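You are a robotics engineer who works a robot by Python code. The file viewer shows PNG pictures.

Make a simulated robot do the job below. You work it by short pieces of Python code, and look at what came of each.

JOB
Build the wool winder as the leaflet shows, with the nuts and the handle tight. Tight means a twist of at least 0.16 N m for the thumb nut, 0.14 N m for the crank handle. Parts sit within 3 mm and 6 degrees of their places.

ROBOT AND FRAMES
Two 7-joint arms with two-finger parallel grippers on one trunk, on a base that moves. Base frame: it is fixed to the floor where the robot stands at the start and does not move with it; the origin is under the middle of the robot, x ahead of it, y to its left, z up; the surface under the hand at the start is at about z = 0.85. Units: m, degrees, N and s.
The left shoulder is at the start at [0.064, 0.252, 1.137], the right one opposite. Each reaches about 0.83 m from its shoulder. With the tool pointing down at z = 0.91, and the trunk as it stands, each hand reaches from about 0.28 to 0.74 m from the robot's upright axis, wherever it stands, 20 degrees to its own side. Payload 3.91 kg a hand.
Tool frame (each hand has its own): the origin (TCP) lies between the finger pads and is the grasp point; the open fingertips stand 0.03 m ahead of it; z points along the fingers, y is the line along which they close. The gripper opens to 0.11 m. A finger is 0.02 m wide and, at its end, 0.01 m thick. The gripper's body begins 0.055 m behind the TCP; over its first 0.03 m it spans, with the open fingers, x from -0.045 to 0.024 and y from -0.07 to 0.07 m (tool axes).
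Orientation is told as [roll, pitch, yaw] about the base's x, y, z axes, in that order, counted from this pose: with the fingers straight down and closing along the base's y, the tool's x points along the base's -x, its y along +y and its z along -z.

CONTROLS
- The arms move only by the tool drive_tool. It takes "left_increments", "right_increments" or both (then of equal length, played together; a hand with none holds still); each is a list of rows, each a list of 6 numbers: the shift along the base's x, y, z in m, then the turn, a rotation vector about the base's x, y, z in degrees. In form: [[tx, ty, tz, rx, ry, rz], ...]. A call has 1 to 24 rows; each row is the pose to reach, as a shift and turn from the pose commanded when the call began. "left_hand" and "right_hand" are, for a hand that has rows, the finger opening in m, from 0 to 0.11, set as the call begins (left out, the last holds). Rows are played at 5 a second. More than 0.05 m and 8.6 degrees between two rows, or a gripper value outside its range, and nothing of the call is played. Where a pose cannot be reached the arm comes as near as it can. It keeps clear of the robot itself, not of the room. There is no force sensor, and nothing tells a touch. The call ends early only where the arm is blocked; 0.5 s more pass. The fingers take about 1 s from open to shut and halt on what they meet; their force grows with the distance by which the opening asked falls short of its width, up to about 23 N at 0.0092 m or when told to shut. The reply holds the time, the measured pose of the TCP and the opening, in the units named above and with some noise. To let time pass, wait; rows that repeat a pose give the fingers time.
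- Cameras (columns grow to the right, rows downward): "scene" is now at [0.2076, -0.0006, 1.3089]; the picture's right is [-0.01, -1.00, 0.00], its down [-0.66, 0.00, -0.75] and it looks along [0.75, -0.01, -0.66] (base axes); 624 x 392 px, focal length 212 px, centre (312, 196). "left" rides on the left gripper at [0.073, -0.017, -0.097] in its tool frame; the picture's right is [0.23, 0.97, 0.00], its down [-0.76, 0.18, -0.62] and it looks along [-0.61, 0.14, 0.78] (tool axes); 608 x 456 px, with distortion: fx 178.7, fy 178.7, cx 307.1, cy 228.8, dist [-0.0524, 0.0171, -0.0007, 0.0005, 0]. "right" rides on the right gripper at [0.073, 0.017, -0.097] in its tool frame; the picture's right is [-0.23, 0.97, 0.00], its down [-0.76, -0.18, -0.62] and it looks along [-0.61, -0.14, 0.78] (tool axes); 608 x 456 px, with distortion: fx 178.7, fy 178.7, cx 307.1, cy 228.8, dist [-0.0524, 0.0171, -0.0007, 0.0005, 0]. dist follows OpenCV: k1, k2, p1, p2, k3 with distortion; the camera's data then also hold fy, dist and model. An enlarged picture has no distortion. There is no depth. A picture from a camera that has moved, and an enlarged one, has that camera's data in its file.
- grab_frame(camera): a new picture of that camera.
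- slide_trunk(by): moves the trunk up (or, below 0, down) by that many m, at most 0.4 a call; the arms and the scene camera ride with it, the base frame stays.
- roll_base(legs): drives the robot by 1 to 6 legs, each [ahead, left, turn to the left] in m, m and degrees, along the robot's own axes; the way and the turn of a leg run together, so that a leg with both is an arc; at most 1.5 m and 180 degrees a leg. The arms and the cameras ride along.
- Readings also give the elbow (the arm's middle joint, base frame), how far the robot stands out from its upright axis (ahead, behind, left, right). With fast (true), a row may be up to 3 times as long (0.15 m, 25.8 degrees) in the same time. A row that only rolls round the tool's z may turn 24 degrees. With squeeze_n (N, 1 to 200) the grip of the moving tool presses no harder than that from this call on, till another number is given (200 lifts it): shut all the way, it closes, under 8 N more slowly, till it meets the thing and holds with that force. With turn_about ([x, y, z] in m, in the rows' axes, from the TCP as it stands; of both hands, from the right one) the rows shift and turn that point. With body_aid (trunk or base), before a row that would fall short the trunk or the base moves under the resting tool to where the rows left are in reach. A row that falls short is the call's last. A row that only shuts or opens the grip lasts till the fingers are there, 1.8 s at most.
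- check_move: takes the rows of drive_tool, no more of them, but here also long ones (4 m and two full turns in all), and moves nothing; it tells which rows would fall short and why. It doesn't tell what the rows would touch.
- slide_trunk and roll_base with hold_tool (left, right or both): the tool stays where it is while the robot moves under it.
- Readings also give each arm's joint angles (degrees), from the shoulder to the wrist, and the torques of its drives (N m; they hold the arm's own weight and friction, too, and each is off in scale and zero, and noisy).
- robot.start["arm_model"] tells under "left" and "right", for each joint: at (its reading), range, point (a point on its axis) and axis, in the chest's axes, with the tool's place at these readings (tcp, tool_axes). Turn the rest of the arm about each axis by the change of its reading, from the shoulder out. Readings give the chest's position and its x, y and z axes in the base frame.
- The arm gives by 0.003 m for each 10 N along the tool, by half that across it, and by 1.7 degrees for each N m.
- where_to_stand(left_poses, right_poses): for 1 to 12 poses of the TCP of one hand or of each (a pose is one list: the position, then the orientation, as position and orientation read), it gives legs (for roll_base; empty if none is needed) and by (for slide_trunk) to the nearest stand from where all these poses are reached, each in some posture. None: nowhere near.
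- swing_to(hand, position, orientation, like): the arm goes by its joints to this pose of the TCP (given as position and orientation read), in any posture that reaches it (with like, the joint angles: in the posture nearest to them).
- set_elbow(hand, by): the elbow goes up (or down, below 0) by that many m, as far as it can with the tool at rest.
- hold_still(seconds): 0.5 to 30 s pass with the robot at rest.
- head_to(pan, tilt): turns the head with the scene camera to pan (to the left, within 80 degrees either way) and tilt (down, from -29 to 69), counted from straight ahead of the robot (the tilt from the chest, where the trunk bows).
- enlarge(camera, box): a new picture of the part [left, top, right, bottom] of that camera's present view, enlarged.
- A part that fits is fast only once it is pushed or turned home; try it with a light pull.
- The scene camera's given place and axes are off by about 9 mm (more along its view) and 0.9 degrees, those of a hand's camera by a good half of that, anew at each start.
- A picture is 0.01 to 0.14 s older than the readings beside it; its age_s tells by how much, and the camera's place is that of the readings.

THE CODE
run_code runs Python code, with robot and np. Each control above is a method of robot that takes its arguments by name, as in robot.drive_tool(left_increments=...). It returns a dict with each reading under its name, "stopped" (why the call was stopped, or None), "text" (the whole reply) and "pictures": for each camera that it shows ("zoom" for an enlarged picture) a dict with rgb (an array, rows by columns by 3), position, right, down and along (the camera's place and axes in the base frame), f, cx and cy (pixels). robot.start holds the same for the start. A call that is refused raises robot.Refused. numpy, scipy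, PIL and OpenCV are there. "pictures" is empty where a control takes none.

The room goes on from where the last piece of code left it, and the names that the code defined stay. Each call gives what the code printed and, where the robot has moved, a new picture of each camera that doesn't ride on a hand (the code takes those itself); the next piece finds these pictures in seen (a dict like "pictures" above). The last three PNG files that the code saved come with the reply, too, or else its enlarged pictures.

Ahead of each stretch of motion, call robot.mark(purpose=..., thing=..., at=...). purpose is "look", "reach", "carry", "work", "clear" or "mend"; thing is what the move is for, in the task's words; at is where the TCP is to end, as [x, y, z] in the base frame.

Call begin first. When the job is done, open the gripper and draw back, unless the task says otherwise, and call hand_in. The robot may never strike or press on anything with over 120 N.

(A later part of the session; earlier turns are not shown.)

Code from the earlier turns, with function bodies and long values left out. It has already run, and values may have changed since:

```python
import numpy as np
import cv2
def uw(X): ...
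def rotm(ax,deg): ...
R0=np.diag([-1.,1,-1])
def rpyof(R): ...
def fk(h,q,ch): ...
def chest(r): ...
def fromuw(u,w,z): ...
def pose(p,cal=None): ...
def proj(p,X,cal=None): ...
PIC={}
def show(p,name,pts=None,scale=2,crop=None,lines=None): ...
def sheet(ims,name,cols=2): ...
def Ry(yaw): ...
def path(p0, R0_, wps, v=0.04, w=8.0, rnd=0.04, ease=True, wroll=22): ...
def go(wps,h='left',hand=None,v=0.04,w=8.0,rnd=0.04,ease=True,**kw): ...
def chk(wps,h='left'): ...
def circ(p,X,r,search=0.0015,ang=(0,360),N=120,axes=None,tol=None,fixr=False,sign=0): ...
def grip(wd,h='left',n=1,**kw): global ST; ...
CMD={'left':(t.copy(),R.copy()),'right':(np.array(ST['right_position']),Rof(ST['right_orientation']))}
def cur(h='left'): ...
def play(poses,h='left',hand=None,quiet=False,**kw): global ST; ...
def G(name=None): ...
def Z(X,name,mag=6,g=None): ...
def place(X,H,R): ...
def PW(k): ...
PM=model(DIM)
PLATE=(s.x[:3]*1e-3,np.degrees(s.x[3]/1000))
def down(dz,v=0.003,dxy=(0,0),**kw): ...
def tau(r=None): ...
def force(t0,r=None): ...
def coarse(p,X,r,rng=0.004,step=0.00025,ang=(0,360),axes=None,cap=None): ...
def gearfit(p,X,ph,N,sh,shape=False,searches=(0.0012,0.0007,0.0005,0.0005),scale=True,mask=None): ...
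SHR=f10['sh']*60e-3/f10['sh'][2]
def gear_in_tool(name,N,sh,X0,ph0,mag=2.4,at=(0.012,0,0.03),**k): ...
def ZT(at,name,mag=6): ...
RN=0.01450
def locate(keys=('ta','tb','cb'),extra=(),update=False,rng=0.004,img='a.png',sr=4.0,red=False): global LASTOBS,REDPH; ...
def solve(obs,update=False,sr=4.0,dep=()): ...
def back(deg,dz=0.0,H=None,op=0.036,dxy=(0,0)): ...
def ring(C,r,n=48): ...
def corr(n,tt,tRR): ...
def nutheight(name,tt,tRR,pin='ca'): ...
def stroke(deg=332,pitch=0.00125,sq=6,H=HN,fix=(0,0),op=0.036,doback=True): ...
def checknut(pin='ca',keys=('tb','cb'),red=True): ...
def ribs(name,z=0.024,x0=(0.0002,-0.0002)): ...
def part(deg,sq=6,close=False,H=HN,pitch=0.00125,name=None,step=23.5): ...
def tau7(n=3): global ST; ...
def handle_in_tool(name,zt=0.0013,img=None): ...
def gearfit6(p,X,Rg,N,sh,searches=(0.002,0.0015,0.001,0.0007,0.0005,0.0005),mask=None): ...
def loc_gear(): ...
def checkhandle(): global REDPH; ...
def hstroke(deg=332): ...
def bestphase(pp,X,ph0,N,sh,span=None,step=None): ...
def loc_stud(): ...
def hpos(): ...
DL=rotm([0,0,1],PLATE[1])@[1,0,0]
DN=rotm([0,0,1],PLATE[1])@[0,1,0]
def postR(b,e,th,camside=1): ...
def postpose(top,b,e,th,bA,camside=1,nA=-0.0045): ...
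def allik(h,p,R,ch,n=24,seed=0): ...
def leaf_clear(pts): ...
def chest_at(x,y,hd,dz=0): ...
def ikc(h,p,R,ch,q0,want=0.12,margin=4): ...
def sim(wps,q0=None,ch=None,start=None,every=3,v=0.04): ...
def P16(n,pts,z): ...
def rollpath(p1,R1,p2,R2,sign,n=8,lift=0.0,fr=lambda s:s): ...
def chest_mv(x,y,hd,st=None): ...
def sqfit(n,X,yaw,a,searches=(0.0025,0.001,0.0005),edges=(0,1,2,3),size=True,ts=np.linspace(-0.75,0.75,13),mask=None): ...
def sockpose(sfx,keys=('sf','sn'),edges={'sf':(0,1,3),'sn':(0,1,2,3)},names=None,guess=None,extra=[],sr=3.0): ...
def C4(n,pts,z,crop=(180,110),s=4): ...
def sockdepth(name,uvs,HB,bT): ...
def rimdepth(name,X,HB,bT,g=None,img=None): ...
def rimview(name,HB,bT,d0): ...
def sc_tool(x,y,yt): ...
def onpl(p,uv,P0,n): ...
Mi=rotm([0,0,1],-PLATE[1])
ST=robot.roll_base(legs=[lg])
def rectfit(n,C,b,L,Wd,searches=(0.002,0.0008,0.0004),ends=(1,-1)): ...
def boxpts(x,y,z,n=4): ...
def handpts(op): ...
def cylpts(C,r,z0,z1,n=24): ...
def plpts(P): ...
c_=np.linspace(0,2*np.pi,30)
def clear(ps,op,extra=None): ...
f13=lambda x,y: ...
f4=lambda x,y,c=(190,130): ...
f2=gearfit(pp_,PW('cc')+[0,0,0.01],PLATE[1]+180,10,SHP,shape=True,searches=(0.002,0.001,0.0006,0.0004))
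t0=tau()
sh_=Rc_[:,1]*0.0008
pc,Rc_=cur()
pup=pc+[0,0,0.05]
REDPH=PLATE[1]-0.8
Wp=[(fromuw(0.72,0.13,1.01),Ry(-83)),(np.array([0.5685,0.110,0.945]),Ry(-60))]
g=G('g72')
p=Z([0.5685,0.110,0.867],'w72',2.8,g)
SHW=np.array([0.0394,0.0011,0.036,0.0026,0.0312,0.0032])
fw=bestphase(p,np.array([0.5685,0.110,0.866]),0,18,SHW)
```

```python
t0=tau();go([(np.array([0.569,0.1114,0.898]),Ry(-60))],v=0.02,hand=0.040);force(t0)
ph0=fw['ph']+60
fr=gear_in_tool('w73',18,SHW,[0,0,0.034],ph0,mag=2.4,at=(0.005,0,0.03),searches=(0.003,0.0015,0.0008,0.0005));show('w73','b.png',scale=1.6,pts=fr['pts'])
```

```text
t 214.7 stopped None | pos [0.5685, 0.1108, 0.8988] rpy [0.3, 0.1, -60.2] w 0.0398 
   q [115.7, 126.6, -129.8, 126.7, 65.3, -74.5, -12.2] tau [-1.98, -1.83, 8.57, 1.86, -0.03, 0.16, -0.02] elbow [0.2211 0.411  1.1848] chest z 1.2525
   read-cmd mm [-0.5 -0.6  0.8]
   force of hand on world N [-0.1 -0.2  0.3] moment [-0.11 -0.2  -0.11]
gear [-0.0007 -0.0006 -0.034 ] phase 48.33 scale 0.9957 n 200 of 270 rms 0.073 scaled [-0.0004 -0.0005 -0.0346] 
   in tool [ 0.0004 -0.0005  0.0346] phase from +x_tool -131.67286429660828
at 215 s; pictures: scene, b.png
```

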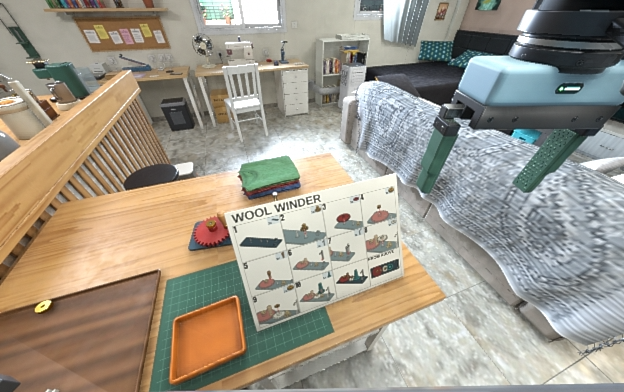

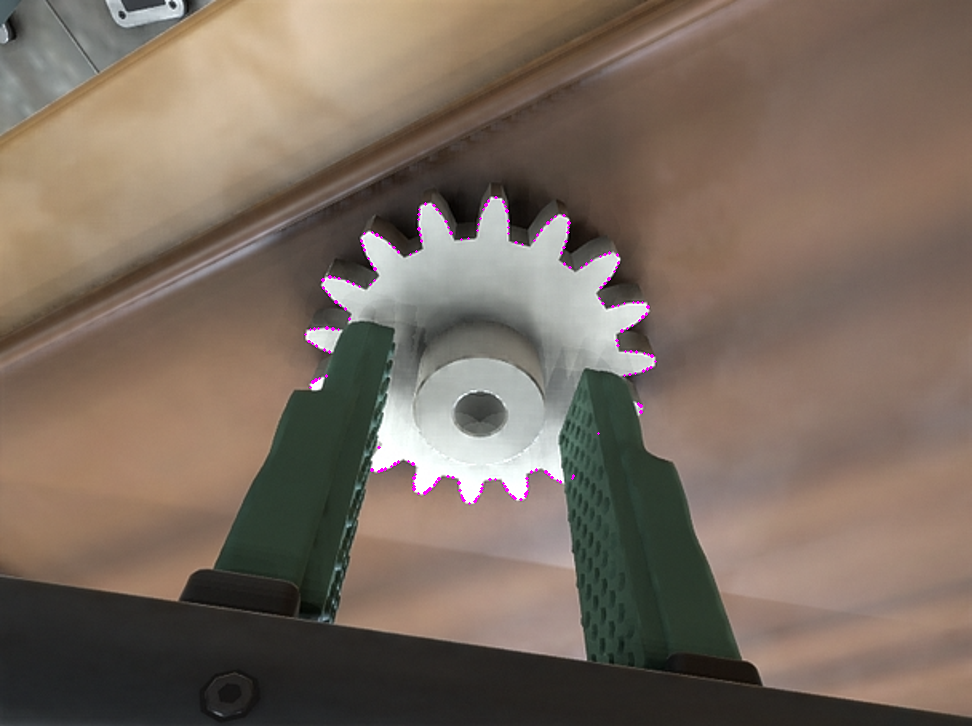

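```python
grip(0.0);force(t0)
fr=gear_in_tool('w74',18,SHW,[0,0,0.0346],fr['ph'],mag=2.4,at=(0.005,0,0.03),searches=(0.0015,0.0008,0.0005));i1=show('w74',None,scale=1.5,pts=fr['pts'])
p=ZT([0,0,0.02],'wh74',6);c=circ(p,coarse(p,R0@np.array([0,0,0.0196]),0.0057,0.002,0.0002),0.0057,search=0.0006);print('bore',R0@c['X'],c['r'],c['frac'])
c2=circ(p,c['X'],0.014,search=0.0006);print('hub',R0@c2['X'],c2['r'],c2['frac'])
sheet([i1,show(p,None,scale=1.5,pts=np.r_[c['pts'],c2['pts']])],'b.png')
```

```text
t 215.3 stopped None | pos [0.5685, 0.1109, 0.8987] rpy [0.3, 0.1, -60.2] w 0.0267 
   q [115.6, 126.7, -129.8, 126.7, 65.3, -74.5, -12.2] tau [-1.67, -1.95, 8.15, 1.67, 0.0, 0.05, 0.05] elbow [0.2234 0.4106 1.1823] chest z 1.2525
   force of hand on world N [ 0.3 -0.7 -0.9] moment [ 0.03 -0.08 -0.04]
gear [ 0.0005 -0.0003 -0.0346] phase 48.33 scale 1.0019 n 207 of 270 rms 0.073 scaled [ 0.0004 -0.0003 -0.0343] 
   in tool [-0.0004 -0.0003  0.0343] phase from +x_tool -131.67191194364273
bore [-0.0015  0.      0.0196] 0.00584547377369162 0.7416666666666667
hub [-0.0013  0.      0.0196] 0.013560503916936308 0.7833333333333333
at 215 s; pictures: scene, b.png
```

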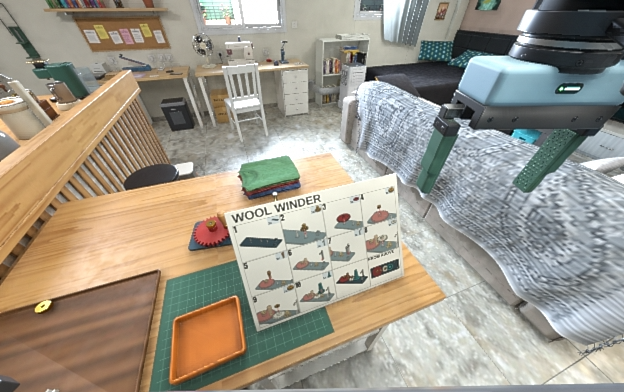

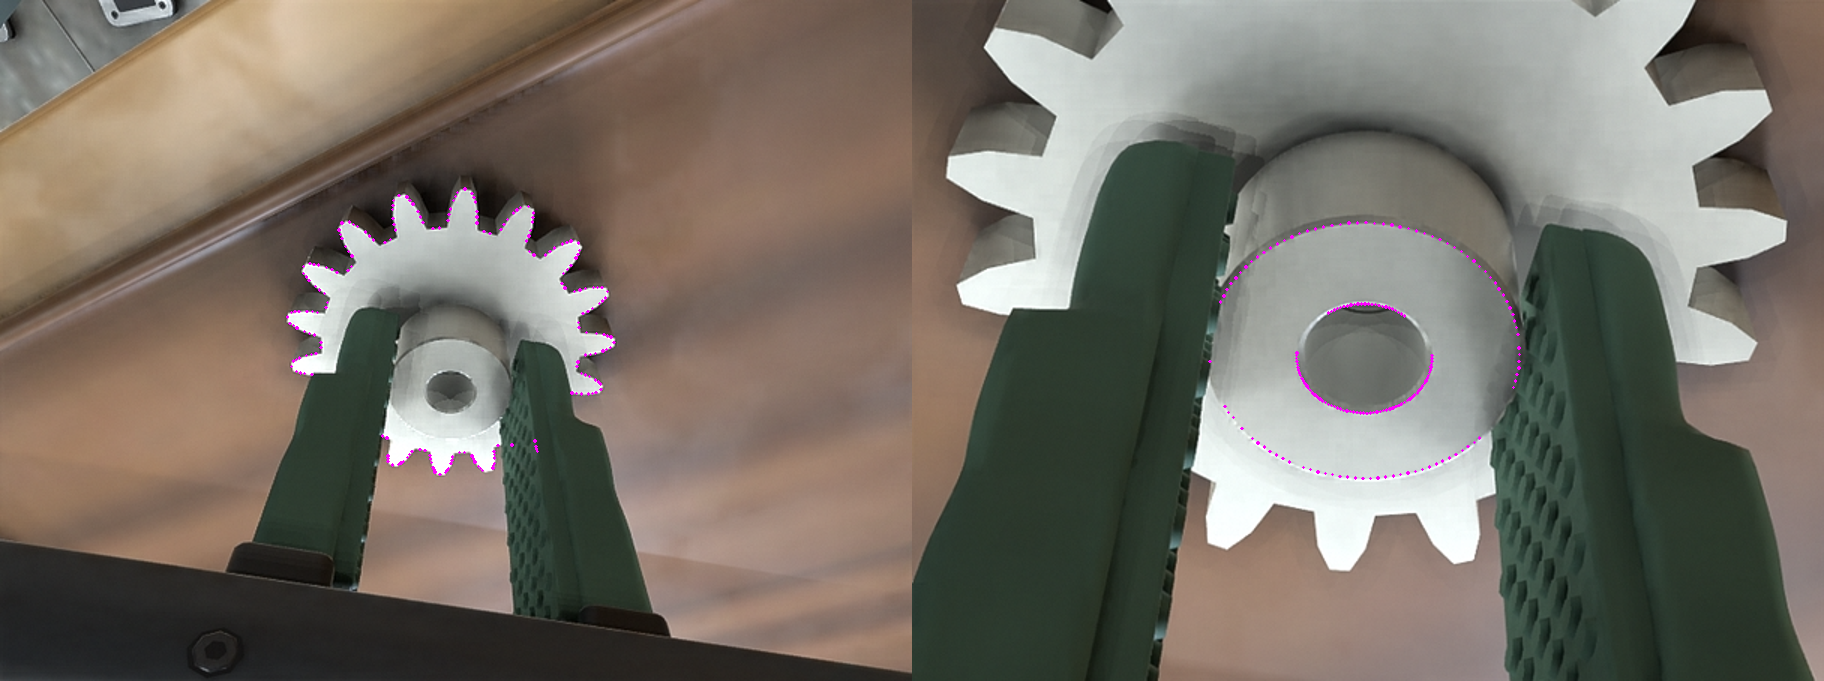

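```python
HW=np.array([-0.0004,-0.0003,0.0443]);PHW=fr['ph'];yawW=(PLATE[1]+10+0.8-PHW+70)%20-70;print(yawW)
RW=Ry(yawW);pW=place(PW('cb'),HW,RW)
robot.mark(purpose='carry',thing='white gear',at=pW.tolist())
pc,Rc_=cur()
Wp=[(pc+[0,0,0.06],Rc_),(fromuw(0.72,0.10,1.025),Ry(-59)),(pW+[0,0,0.115]+DL*0.003,RW),(pW+[0,0,0.092]+DL*0.003,RW)]
gearP=np.r_[np.c_[0.0394*np.cos(c_),0.0394*np.sin(c_),0*c_+0.0443],np.c_[0.0394*np.cos(c_),0.0394*np.sin(c_),0*c_+0.034]]
ps=path(pc,Rc_,Wp,0.04,8,0.025);print(len(ps),clear(path(pc,Rc_,Wp,0.008,8,0.025),0.027,gearP))
play(ps);pts=fk('left',ST['left_joint angles'],chest(ST))[2];print(uw(pts[3]),leaf_clear(pts))
g=G('g75');show(g,'b.png',scale=1.6,pts=proj(g,np.array([PW(k) for k in PM])))
fr=gear_in_tool('w75',18,SHW,[-0.0004,-0.0003,0.0343],PHW,mag=2.4,at=(0.005,0,0.03),searches=(0.0015,0.0008,0.0005))
```

```text
-58.561974021048684
17 {'longpost': 76, 'ring': 78, 'handle': 11, 'pinb': 61, 'pinion': 58, 'leaf': 72, 'prop': 149, 'shortpost': 110}
t 219.2 stopped None | pos [0.7146, -0.4085, 1.0047] rpy [0.3, 0.1, -58.5] w 0.0264 
   q [106.4, 25.7, -113.0, 62.3, 104.3, -74.9, 16.3] tau [20.86, 0.51, 8.38, -1.25, 0.03, 0.16, 0.05] elbow [0.6155 0.0865 1.2715] chest z 1.2508
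   read-cmd mm [ 0.3 -0.6  1.3]
[0.6155 0.0862 1.2673] 0.1087271759355172
gear [ 0.0003 -0.0003 -0.0343] phase 48.28 scale 1.0008 n 196 of 270 rms 0.081 scaled [ 0.0003 -0.0003 -0.0342] 
   in tool [-0.0003 -0.0003  0.0342] phase from +x_tool -131.72033055776558
at 219 s; pictures: scene, b.png
```

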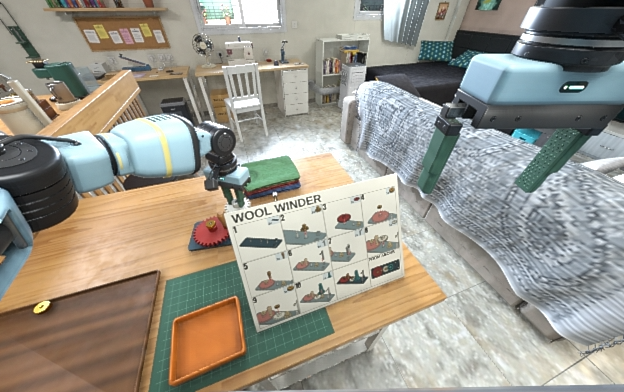

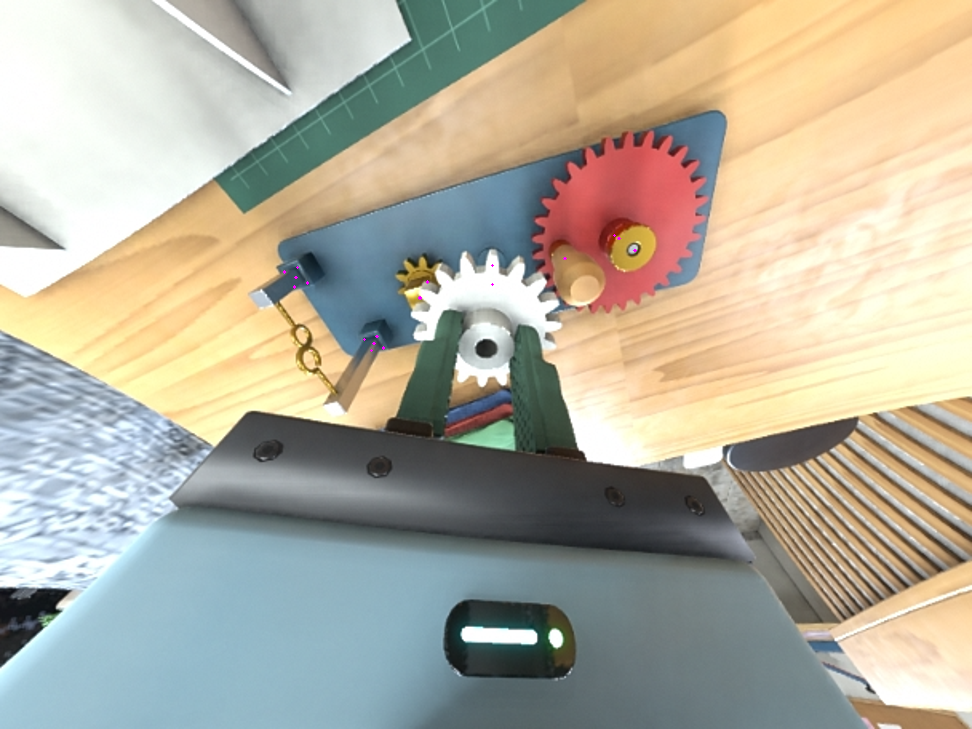

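```python
Z(PW('sn'),'sn75',6,g);Z(PW('sf'),'sf75',6,g);Z(PW('cc')+[0,0,0.01],'pn75',6,g)
sheet([show(n,None,scale=4,crop=(200,140,410,320),pts=proj(PIC[n],np.array([PW(k) for k in PM]))) for n in ('sn75','sf75')]+[show('pn75',None,scale=2.5,crop=(140,90,476,378))],'b.png')
tt,tRR=locate(('ta',),red=True,img='a.png')
```

```text
gear [ 0.7643 -0.3237  0.8771] phase -121.91 scale 0.9885 n 397 of 450 rms 0.071 scaled [ 0.7655 -0.3234  0.8746] 
seen-cmd mm [ 0.07 -0.3   2.41] deg [ 0.08  0.01 -0.  ] res [0.03, 0.26]
red phase rel. plate -0.88
at 219 s; pictures: b.png, a.png
```

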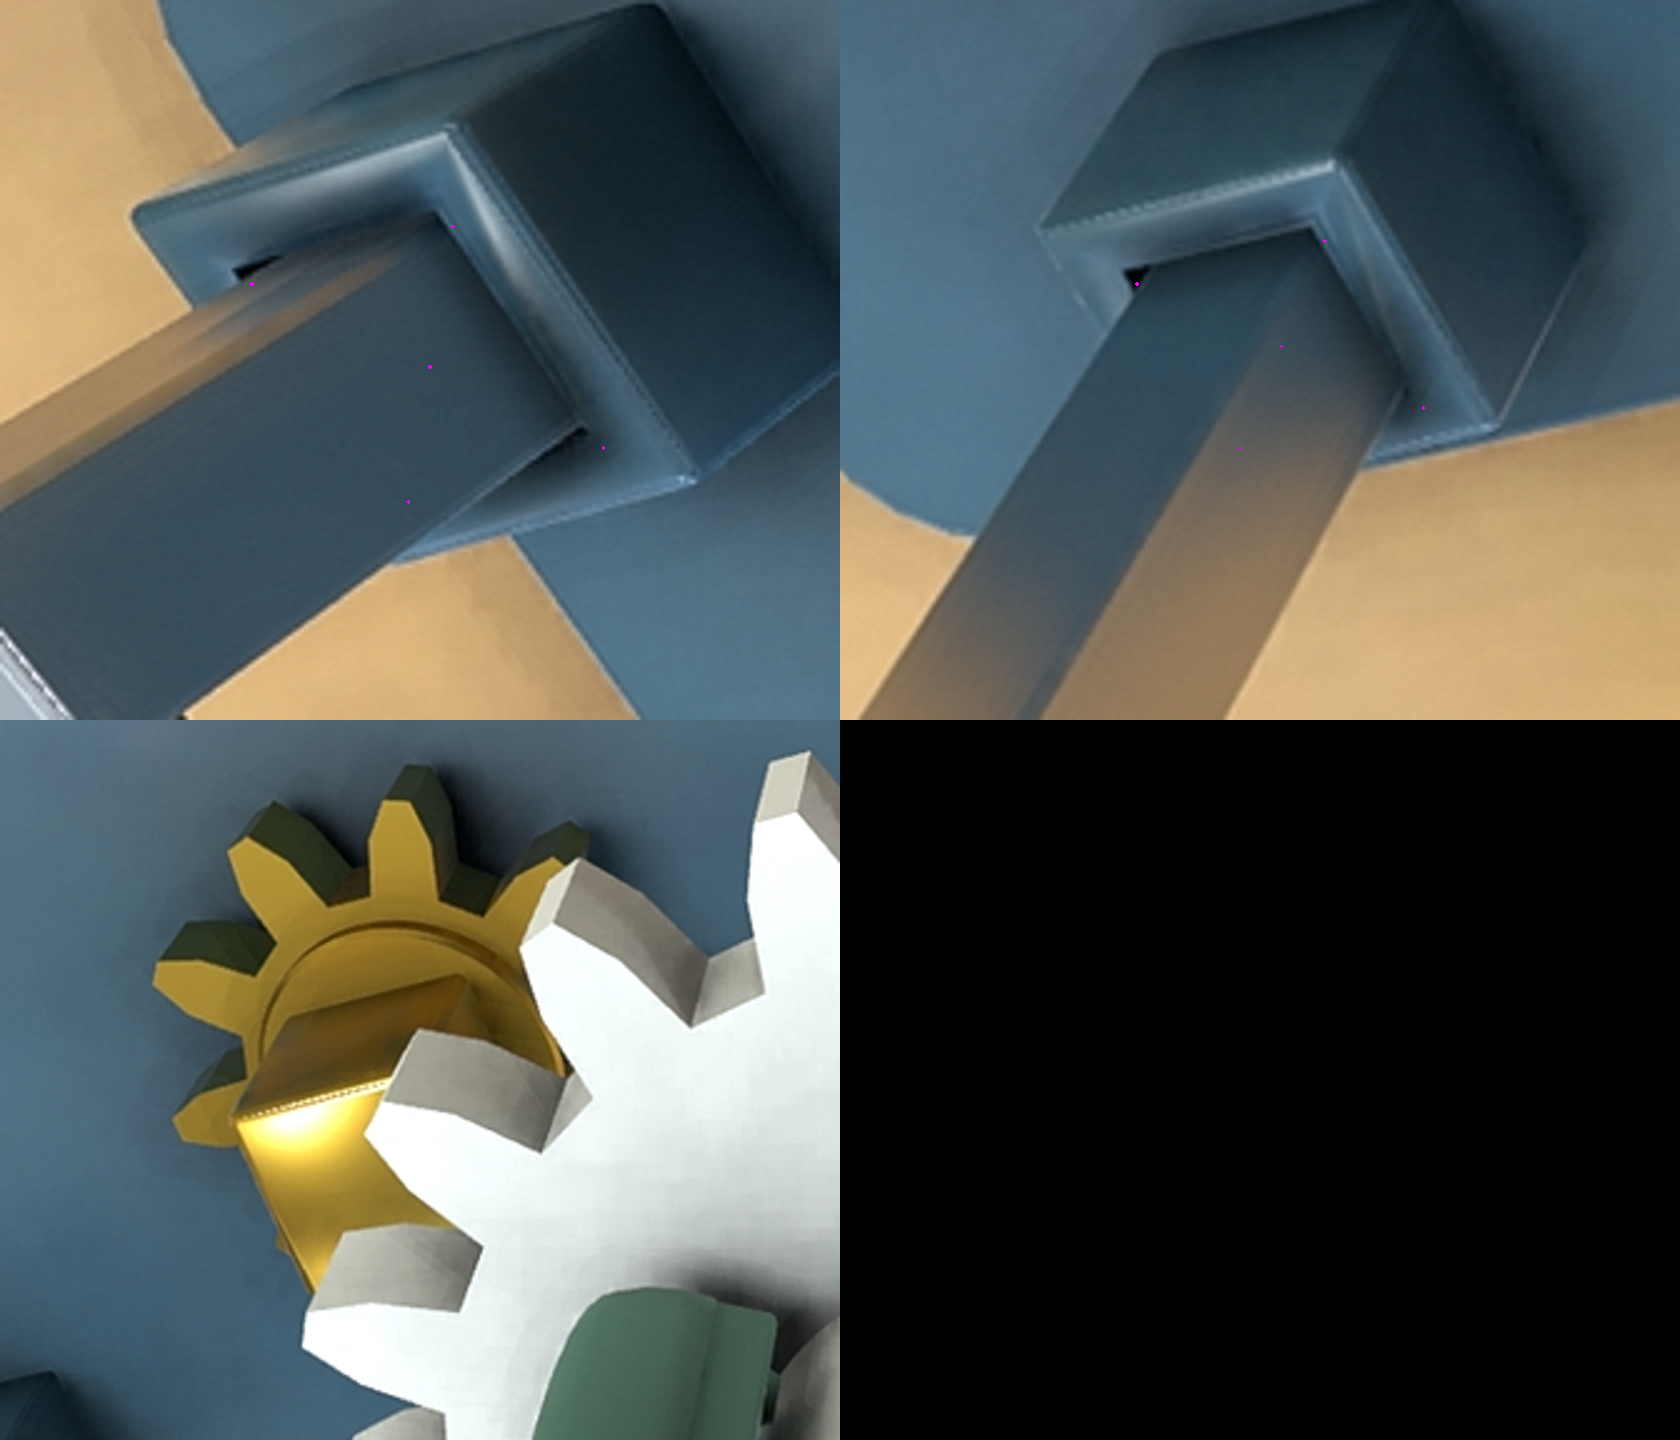

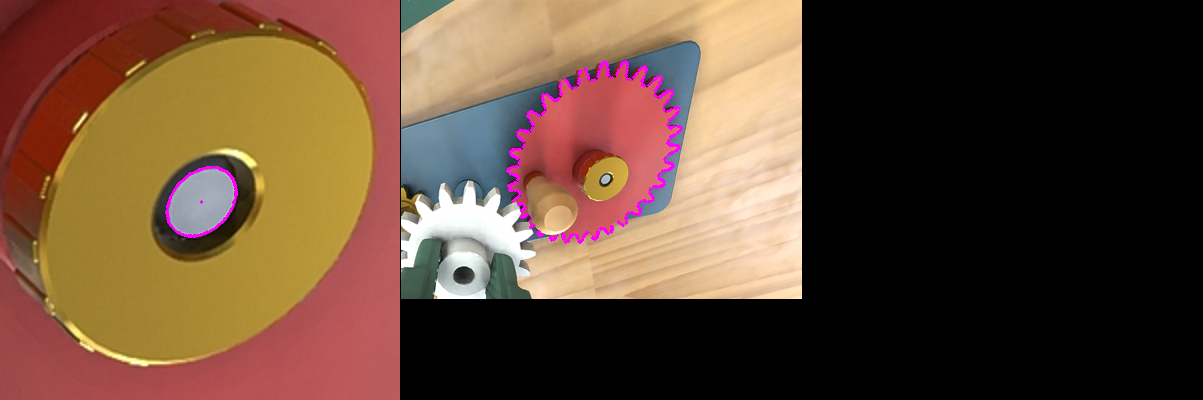

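```python
c2_=(200,140)
ob=list(LASTOBS)+[('sn75','sn0',*f4(233,270,c2_)),('sn75','sn1',*f4(437,211,c2_)),('sn75','sn2',*f4(588,431,c2_)),('sf75','sf0',*f4(282,269,c2_)),('sf75','sf1',*f4(471,227,c2_))]
tt,tRR=solve(ob);CMD['left']=(tt,tRR)
yawW=(PLATE[1]+10+0.85-48.3+70)%20-70;RW=Ry(yawW);HW=np.array([-0.00035,-0.0003,0.0443]);pW=place(PW('cb'),HW,RW)
go([(pW+[0,0,0.060]+DL*0.0025,RW),(pW+[0,0,0.050]+DL*0.0005,RW),(pW+[0,0,0.043],RW)],v=0.012,rnd=0.005);t0=tau()
g=G('g76');Z(PW('sn'),'sn76',6,g);Z(PW('sf'),'sf76',6,g)
sheet([show(n,None,scale=4,crop=(200,140,410,320),pts=proj(PIC[n],np.array([PW(k) for k in PM]))) for n in ('sn76','sf76')],'b.png')
tt,tRR=locate(('ta',),red=True,img='a.png');show(g,'c.png',scale=1.6)
```

```text
seen-cmd mm [0.94 0.02 0.6 ] deg [ 0.04 -0.06  0.01] res [0.03, 0.32, 0.13, 0.06, 0.1, 0.08, 0.05]
t 220.6 stopped None | pos [0.7157, -0.4052, 0.9544] rpy [0.3, 0.2, -58.5] w 0.0264 
   q [101.6, 24.6, -114.4, 59.9, 103.2, -70.4, 15.4] tau [21.34, 0.66, 8.21, -1.24, -0.02, 0.15, 0.06] elbow [0.615  0.0809 1.2443] chest z 1.2511
   read-cmd mm [-0.2  0.1 -0. ]
gear [ 0.7657 -0.3234  0.8771] phase -121.82 scale 0.9844 n 347 of 450 rms 0.078 scaled [ 0.7673 -0.323   0.8744] 
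seen-cmd mm [-1.71 -0.66  2.54] deg [0.12 0.02 0.01] res [0.03, 0.28]
red phase rel. plate -0.78
at 221 s; pictures: scene, b.png, a.png, c.png
```

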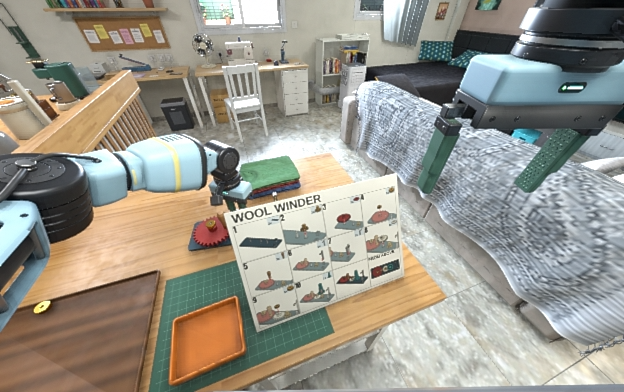

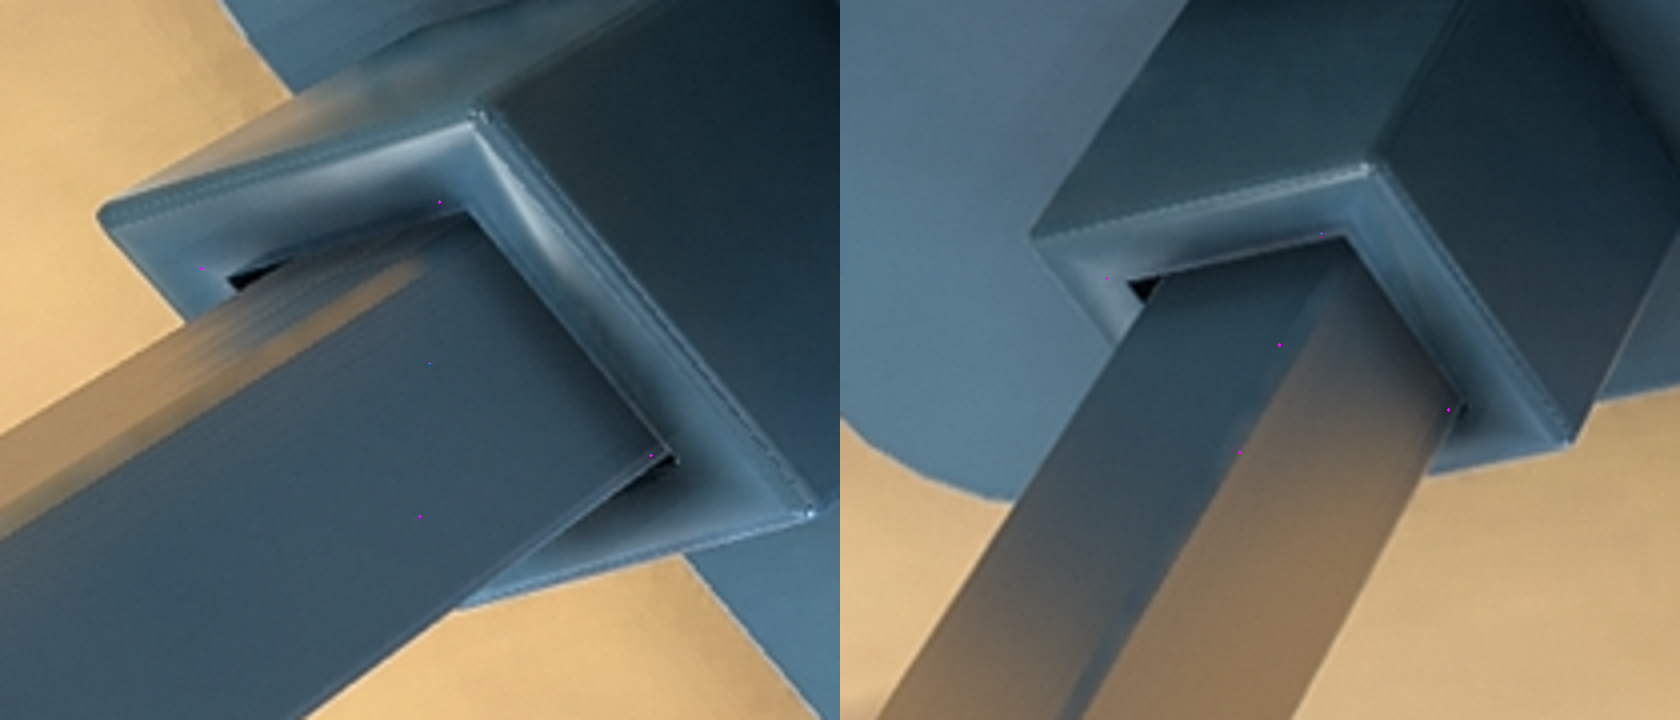

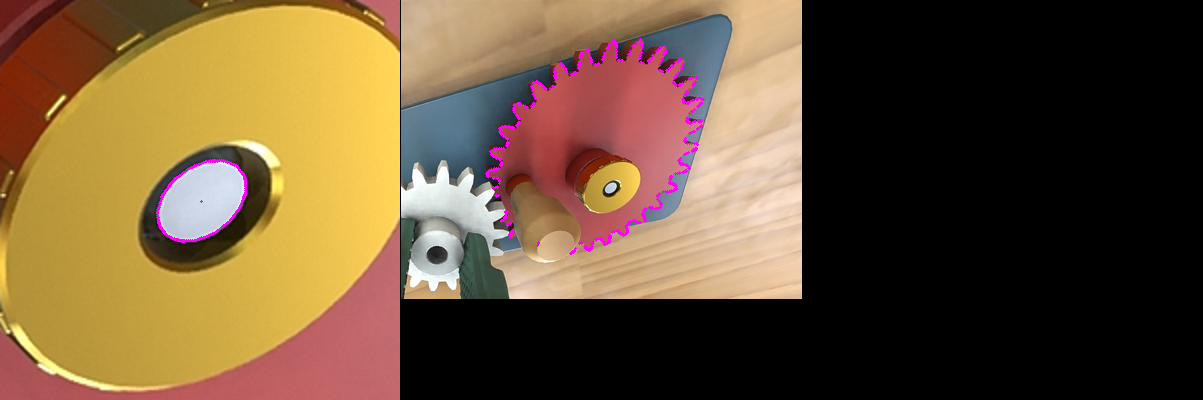

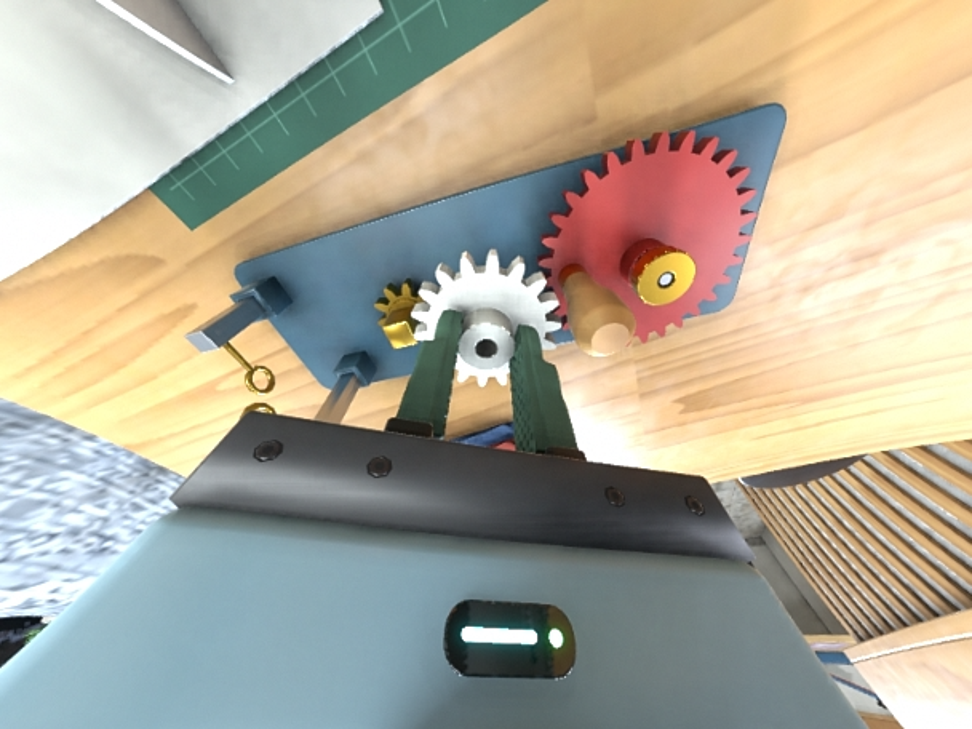

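```python
ob=list(LASTOBS)+[('sn76','sn0',*f4(228,279,c2_)),('sn76','sn1',*f4(467,211,c2_)),('sn76','sn2',*f4(678,461,c2_)),('sf76','sf0',*f4(286,283,c2_)),('sf76','sf1',*f4(501,237,c2_)),('sf76','sf2',*f4(627,410,c2_))]
tt,tRR=solve(ob);CMD['left']=(tt,tRR);print('gear - pin',(tt+tRR@HW-PW('cb'))*1000)
play([(pW+[0,0,0.0415],RW)]+path(pW+[0,0,0.0415],RW,[(pW+[0,0,0.0125],RW)],0.005,ease=False));force(t0)
g=G('g77');Z(PW('sn'),'sn77',6,g);Z(PW('sf'),'sf77',6,g)
sheet([show(n,None,scale=4,crop=(200,140,410,320),pts=proj(PIC[n],np.array([PW(k) for k in PM]))) for n in ('sn77','sf77')],'b.png')
tt,tRR=locate(('ta',),red=True,img=None)
fr=gear_in_tool('w77',18,SHW,[-0.0004,-0.0003,0.0343],PHW,mag=2.4,at=(0.005,0,0.03),searches=(0.0015,0.0008,0.0005));show('w77','a.png',scale=2)
```

```text
seen-cmd mm [-0.7  -0.32  0.77] deg [ 0.15 -0.02 -0.09] res [0.04, 0.31, 0.1, 0.01, 0.12, 0.07, 0.06, 0.1]
gear - pin [-0.6862 -0.1972 43.7667]
t 222.3 stopped None | pos [0.7166, -0.4059, 0.9223] rpy [0.3, 0.2, -58.5] w 0.0264 
   q [97.9, 23.3, -114.0, 56.6, 102.1, -68.3, 14.1] tau [21.47, 0.74, 8.23, -1.13, -0.04, 0.43, 0.07] elbow [0.6157 0.0728 1.22  ] chest z 1.2511
   read-cmd mm [ 0.7 -0.6 -1.6]
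   force of hand on world N [ 0.3 -0.6 -0.6] moment [-0.13 -0.04  0.01]
gear [ 0.7652 -0.323   0.8771] phase -121.76 scale 0.9898 n 327 of 450 rms 0.084 scaled [ 0.7663 -0.3228  0.8757] 
seen-cmd mm [-0.76 -0.88  1.22] deg [0.14 0.02 0.  ] res [0.03, 0.28]
red phase rel. plate -0.72
gear [ 0.0003 -0.0003 -0.0343] phase 48.26 scale 0.9997 n 198 of 270 rms 0.072 scaled [ 0.0004 -0.0003 -0.0343] 
   in tool [-0.0004 -0.0003  0.0343] phase from +x_tool -131.7384807339747
at 222 s; pictures: scene, b.png, a.png
```

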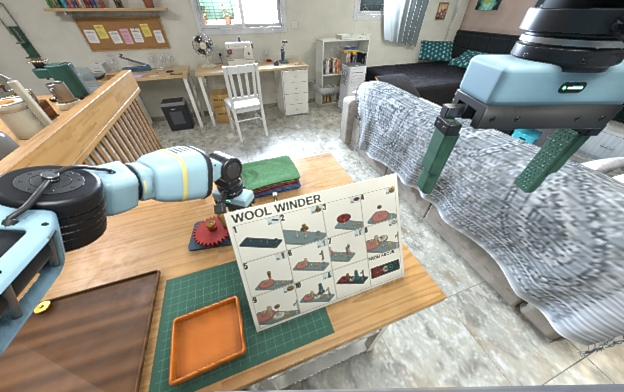

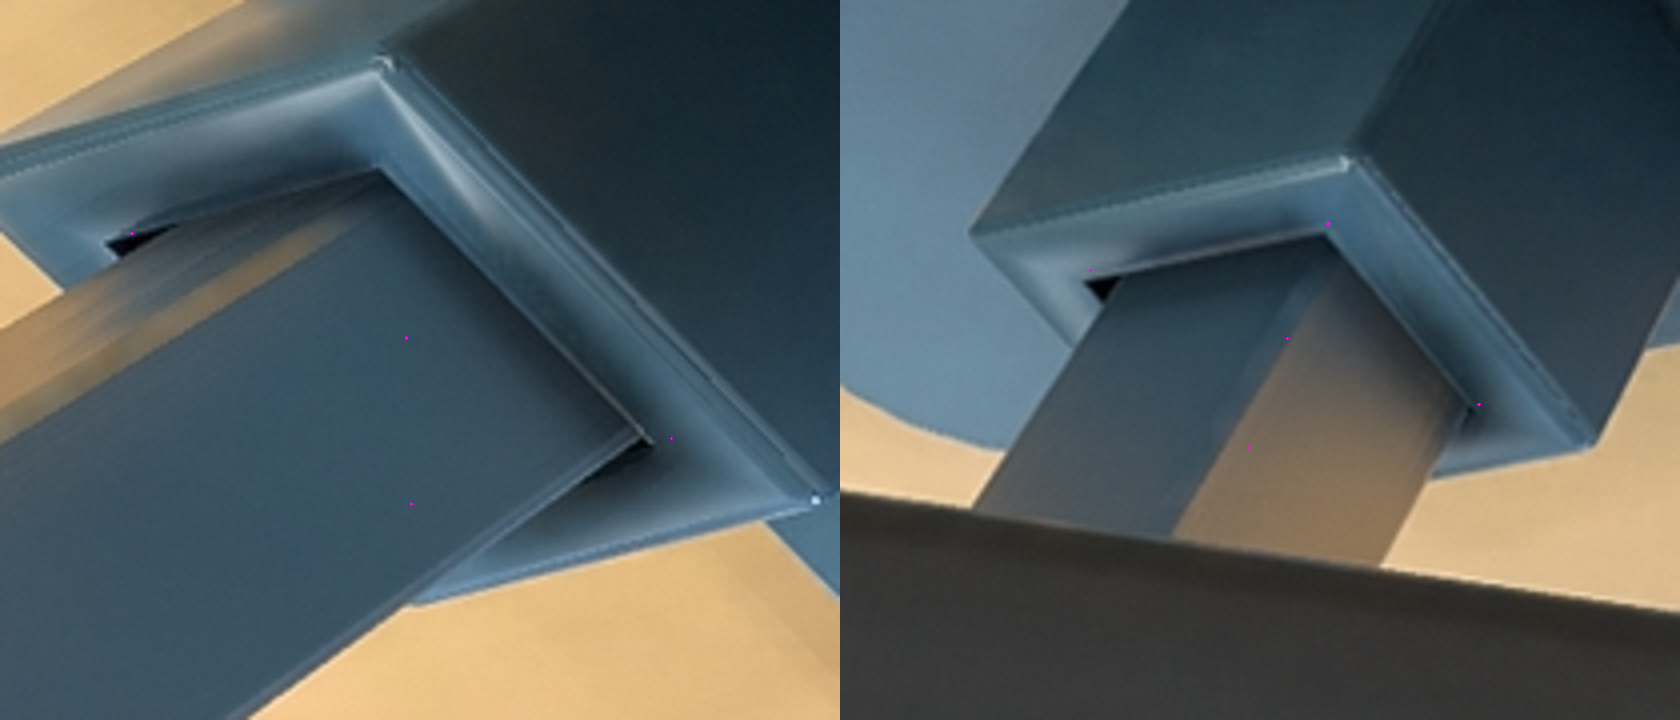

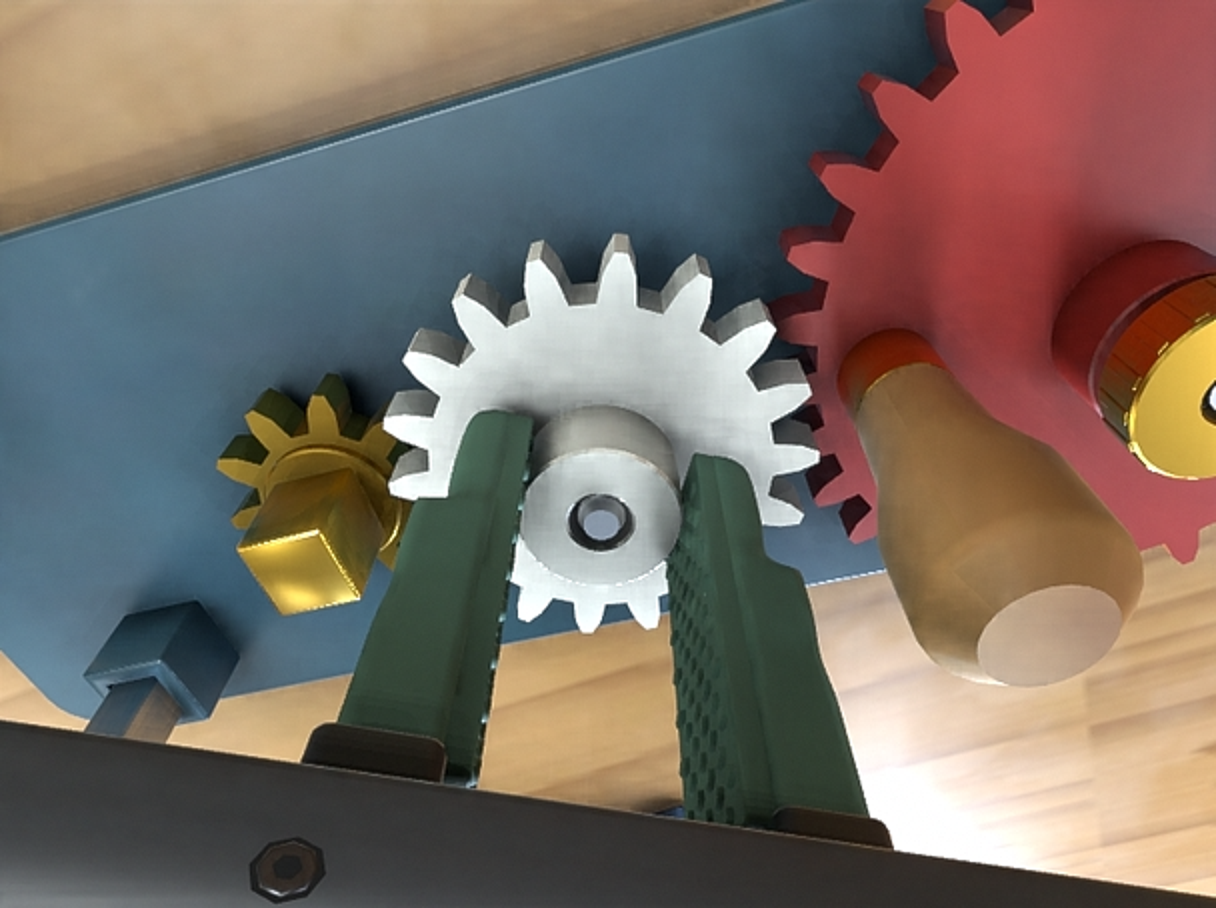

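```python
ob=list(LASTOBS)+[('sn77','sn0',*f4(105,243,c2_)),('sn77','sn1',*f4(380,167,c2_)),('sn77','sn2',*f4(653,443,c2_)),('sf77','sf0',*f4(245,283,c2_)),('sf77','sf1',*f4(485,233,c2_))]
tt,tRR=solve(ob);Cw=tt+tRR@HW;print('gear - pin (plate frame)',Mi@(Cw-PW('cb'))*1000)
phw=fr['ph']+rpyof(tRR)[2]-PLATE[1];print('white tooth phase',phw%20)
n=[k for k in PIC if k.startswith('rg_L')][-1];f=gearfit(corr(n,tt,tRR),PW('rg'),REDPH,30,SHR,searches=(0.0012,0.0007,0.0005));Cr=Mi@(f['X']-PLATE[0]);phr=f['ph']-PLATE[1];print(Cr*1000,phr)
def gpoly(N,sh,C,ph):
    rt,wt,rp,wp,rr,wr=sh;V=np.array([[rr,-wr],[rp,-wp],[rt,-wt],[rt,wt],[rp,wp],[rr,wr]]);P=np.concatenate([V@rotm([0,0,1],ph+k*360/N)[:2,:2].T for k in range(N)])+C[:2];return P*1000
def gap(A,B):
    d=[-cv2.pointPolygonTest(B.astype(np.float32),(float(x),float(y)),True) for x,y in A]+[-cv2.pointPolygonTest(A.astype(np.float32),(float(x),float(y)),True) for x,y in B];return round(min(d),2)
SHP=f2['sh'];Cp=Mi@(f2['X']-PLATE[0]);Cwp=Mi@(Cw-PLATE[0])
for d in (-1,-0.5,0,0.5,1):
    Wp_=gpoly(18,SHW,Cwp,phw+d);print(d,gap(Wp_,gpoly(30,SHR,Cr,phr)),gap(Wp_,gpoly(10,SHP,Cp,180-0.03)))
```

```text
seen-cmd mm [-0.12 -0.8  -0.12] deg [ 0.39 -0.18  0.  ] res [0.03, 0.25, 0.1, 0.01, 0.11, 0.08, 0.05]
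gear - pin (plate frame) [ 0.418   0.2729 12.3799]
white tooth phase 10.815828284900476
gear [ 0.7658 -0.3234  0.8771] phase -121.82 scale 0.9973 n 336 of 450 rms 0.066 scaled [ 0.7661 -0.3233  0.8768] 
[-0.0741  0.3851 10.    ] -0.7861691728236337
-1 0.6 0.89
-0.5 0.9 1.01
0 1.2 0.7
0.5 1.21 0.4
1 0.91 0.11
at 222 s; pictures: none, as the robot has not moved
```

```python
t0=tau();down(0.0138,v=0.004,dxy=tuple(-DL[:2]*0.0003-DN[:2]*0.0002));force(t0)
fr=gear_in_tool('w78',18,SHW,[-0.0004,-0.0003,0.0343],PHW,mag=2.4,at=(0.005,0,0.03),searches=(0.0015,0.0008,0.0005));show('w78','a.png',scale=2)
tt,tRR=locate(('ta','tb'),red=True,img='b.png');print('gear - pin (plate frame)',Mi@(tt+tRR@HW-PW('cb'))*1000)
```

```text
t 223.5 stopped None | pos [0.717, -0.4046, 0.9104] rpy [0.3, 0.1, -58.4] w 0.0264 
   q [97.2, 22.4, -115.7, 55.3, 103.4, -66.5, 13.5] tau [18.89, -0.72, 7.25, -0.76, 0.32, 0.67, 0.09] elbow [0.6114 0.0694 1.2186] chest z 1.2514
   read-cmd mm [1.1 0.4 0.3]
   force of hand on world N [-0.1 -2.3 -5.3] moment [0.1  0.21 0.03]
gear [ 0.0003 -0.0003 -0.0343] phase 48.25 scale 0.9997 n 202 of 270 rms 0.072 scaled [ 0.0004 -0.0003 -0.0343] 
   in tool [-0.0004 -0.0003  0.0343] phase from +x_tool -131.75054252121978
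gear [ 0.7652 -0.3229  0.8771] phase -121.88 scale 0.9848 n 364 of 450 rms 0.059 scaled [ 0.7668 -0.3225  0.8752] 
seen-cmd mm [-0.32 -0.88  1.25] deg [0.15 0.14 0.06] res [0.04, 0.03, 0.27]
red phase rel. plate -0.79
gear - pin (plate frame) [ 0.5822 -0.1727 -0.0464]
at 223 s; pictures: scene, a.png, b.png
```

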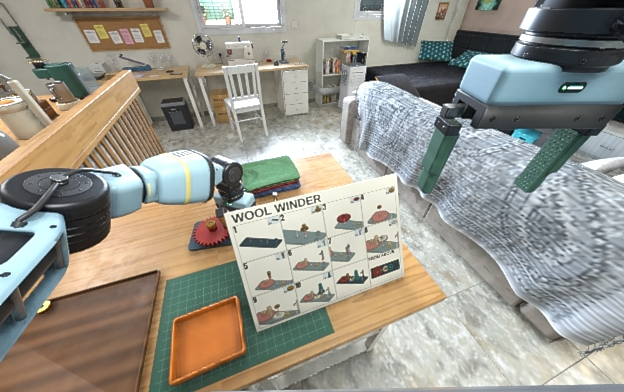

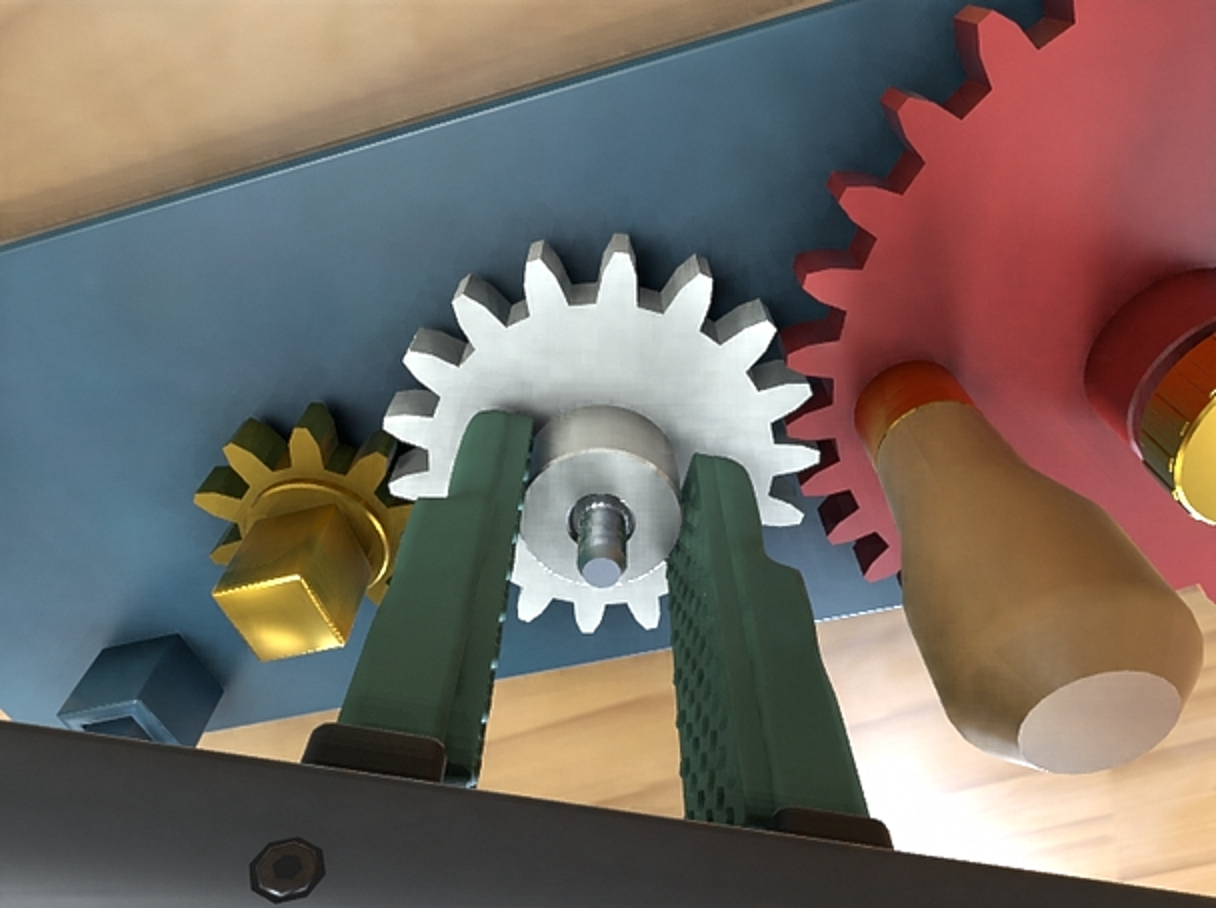

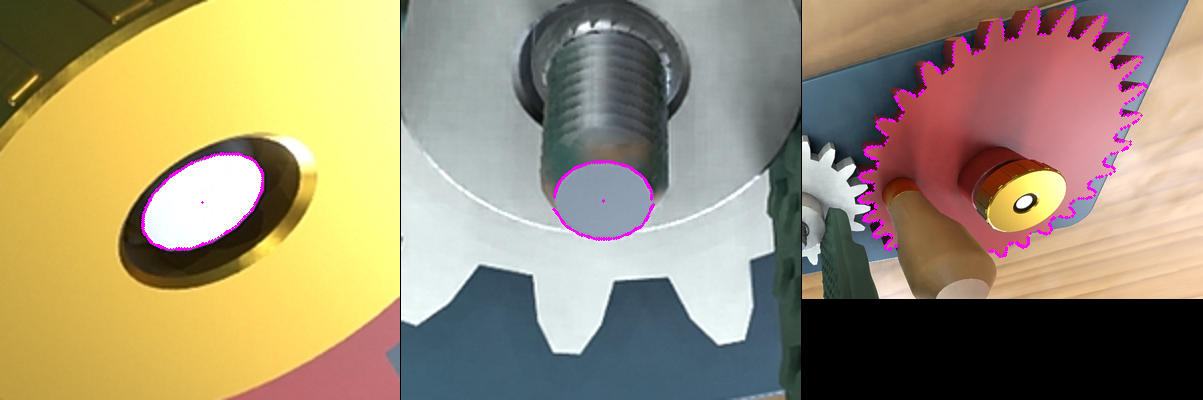

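```python
CMD['left']=(cur()[0],cur()[1]);pc,Rc_=cur()
robot.mark(purpose='clear',thing='white gear',at=(pc+[0,0,0.09]).tolist())
play([(pc+[0,0,0.001],Rc_),(pc+[0,0,0.0015],Rc_)]+path(pc+[0,0,0.0015],Rc_,[(pc+[0,0,0.09],Rc_)],0.03),hand=0.035)
g=G('g79');p=Z(PW('cb'),'mesh79',2.2,g);show(p,'c.png',scale=1.6)
NB=np.array([0.8215,0.101,0.869])
robot.mark(purpose='reach',thing='thumb nut',at=(NB+[0,0,0.019]).tolist())
Wp=[(fromuw(0.78,0.2,1.005),Ry(-33)),(NB+[0,0,0.065],Ry(-20))];sim(Wp)
go(Wp,hand=0.046,v=0.045,rnd=0.08)
g=G('g80');show(g,'a.png',scale=1.6);p=Z(NB,'n80',5,g)
h=circ(p,coarse(p,NB,0.0044,0.006,0.0003),0.0044,search=0.0003);c=circ(p,h['X'],RN,search=0.0006);o=pose(p)[0];Xs=o+(c['X']-o)*RN/c['r'];print(RN,c['X'],c['r'],c['frac'],Xs)
show(p,'b.png',scale=1.6,pts=c['pts'])
```

```text
t 225.1 stopped None | pos [0.7175, -0.4048, 0.9996] rpy [0.3, 0.1, -58.4] w 0.0346 
   q [107.0, 26.1, -114.3, 62.8, 105.2, -73.9, 16.1] tau [20.52, -0.11, 8.55, -1.63, 0.04, 0.05, 0.02] elbow [0.6133 0.0909 1.2711] chest z 1.2504
   read-cmd mm [ 1.6  0.2 -0.5]
0 [ 0.808 -0.098  1.001] [ 109.   32. -115.   70.  104.  -73.   19.] 0.0 elbow [0.613 0.126 1.274] wrist [ 0.808 -0.098  1.191] leaf 0.118
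3 [0.797 0.015 1.002] [ 113.   49. -119.   82.  101.  -72.   23.] 0.0 elbow [0.587 0.222 1.282] wrist [0.797 0.015 1.192] leaf 0.16
6 [0.787 0.128 1.004] [ 116.   64. -121.   86.   98.  -74.   22.] 0.0 elbow [0.542 0.296 1.277] wrist [0.787 0.128 1.194] leaf 0.244
9 [0.771 0.239 0.989] [ 117.   76. -123.   84.   96.  -74.   17.] 0.0 elbow [0.493 0.347 1.261] wrist [0.771 0.239 1.179] leaf 0.338
12 [0.746 0.342 0.948] [ 114.   84. -125.   77.   97.  -69.    9.] 0.0 elbow [0.458 0.372 1.243] wrist [0.746 0.342 1.138] leaf 0.376
13 [0.738 0.376 0.934] [ 112.   85. -126.   72.   99.  -67.    6.] 0.0 elbow [0.451 0.376 1.24 ] wrist [0.738 0.376 1.124] leaf 0.376
t 228.0 stopped None | pos [0.8226, 0.101, 0.9333] rpy [0.1, -0.1, -19.6] w 0.0453 
   q [105.5, 85.2, -119.3, 71.6, 98.5, -67.1, 6.1] tau [8.87, -0.32, 8.6, -0.79, -0.02, 0.06, 0.08] elbow [0.4516 0.3756 1.239 ] chest z 1.2521
   read-cmd mm [ 1.1  0.  -0.7]
0.0145 [0.8206 0.1001 0.869 ] 0.014312840217435778 0.6666666666666666 [0.8216 0.1    0.8669]
at 228 s; pictures: scene, c.png, a.png, b.png
```

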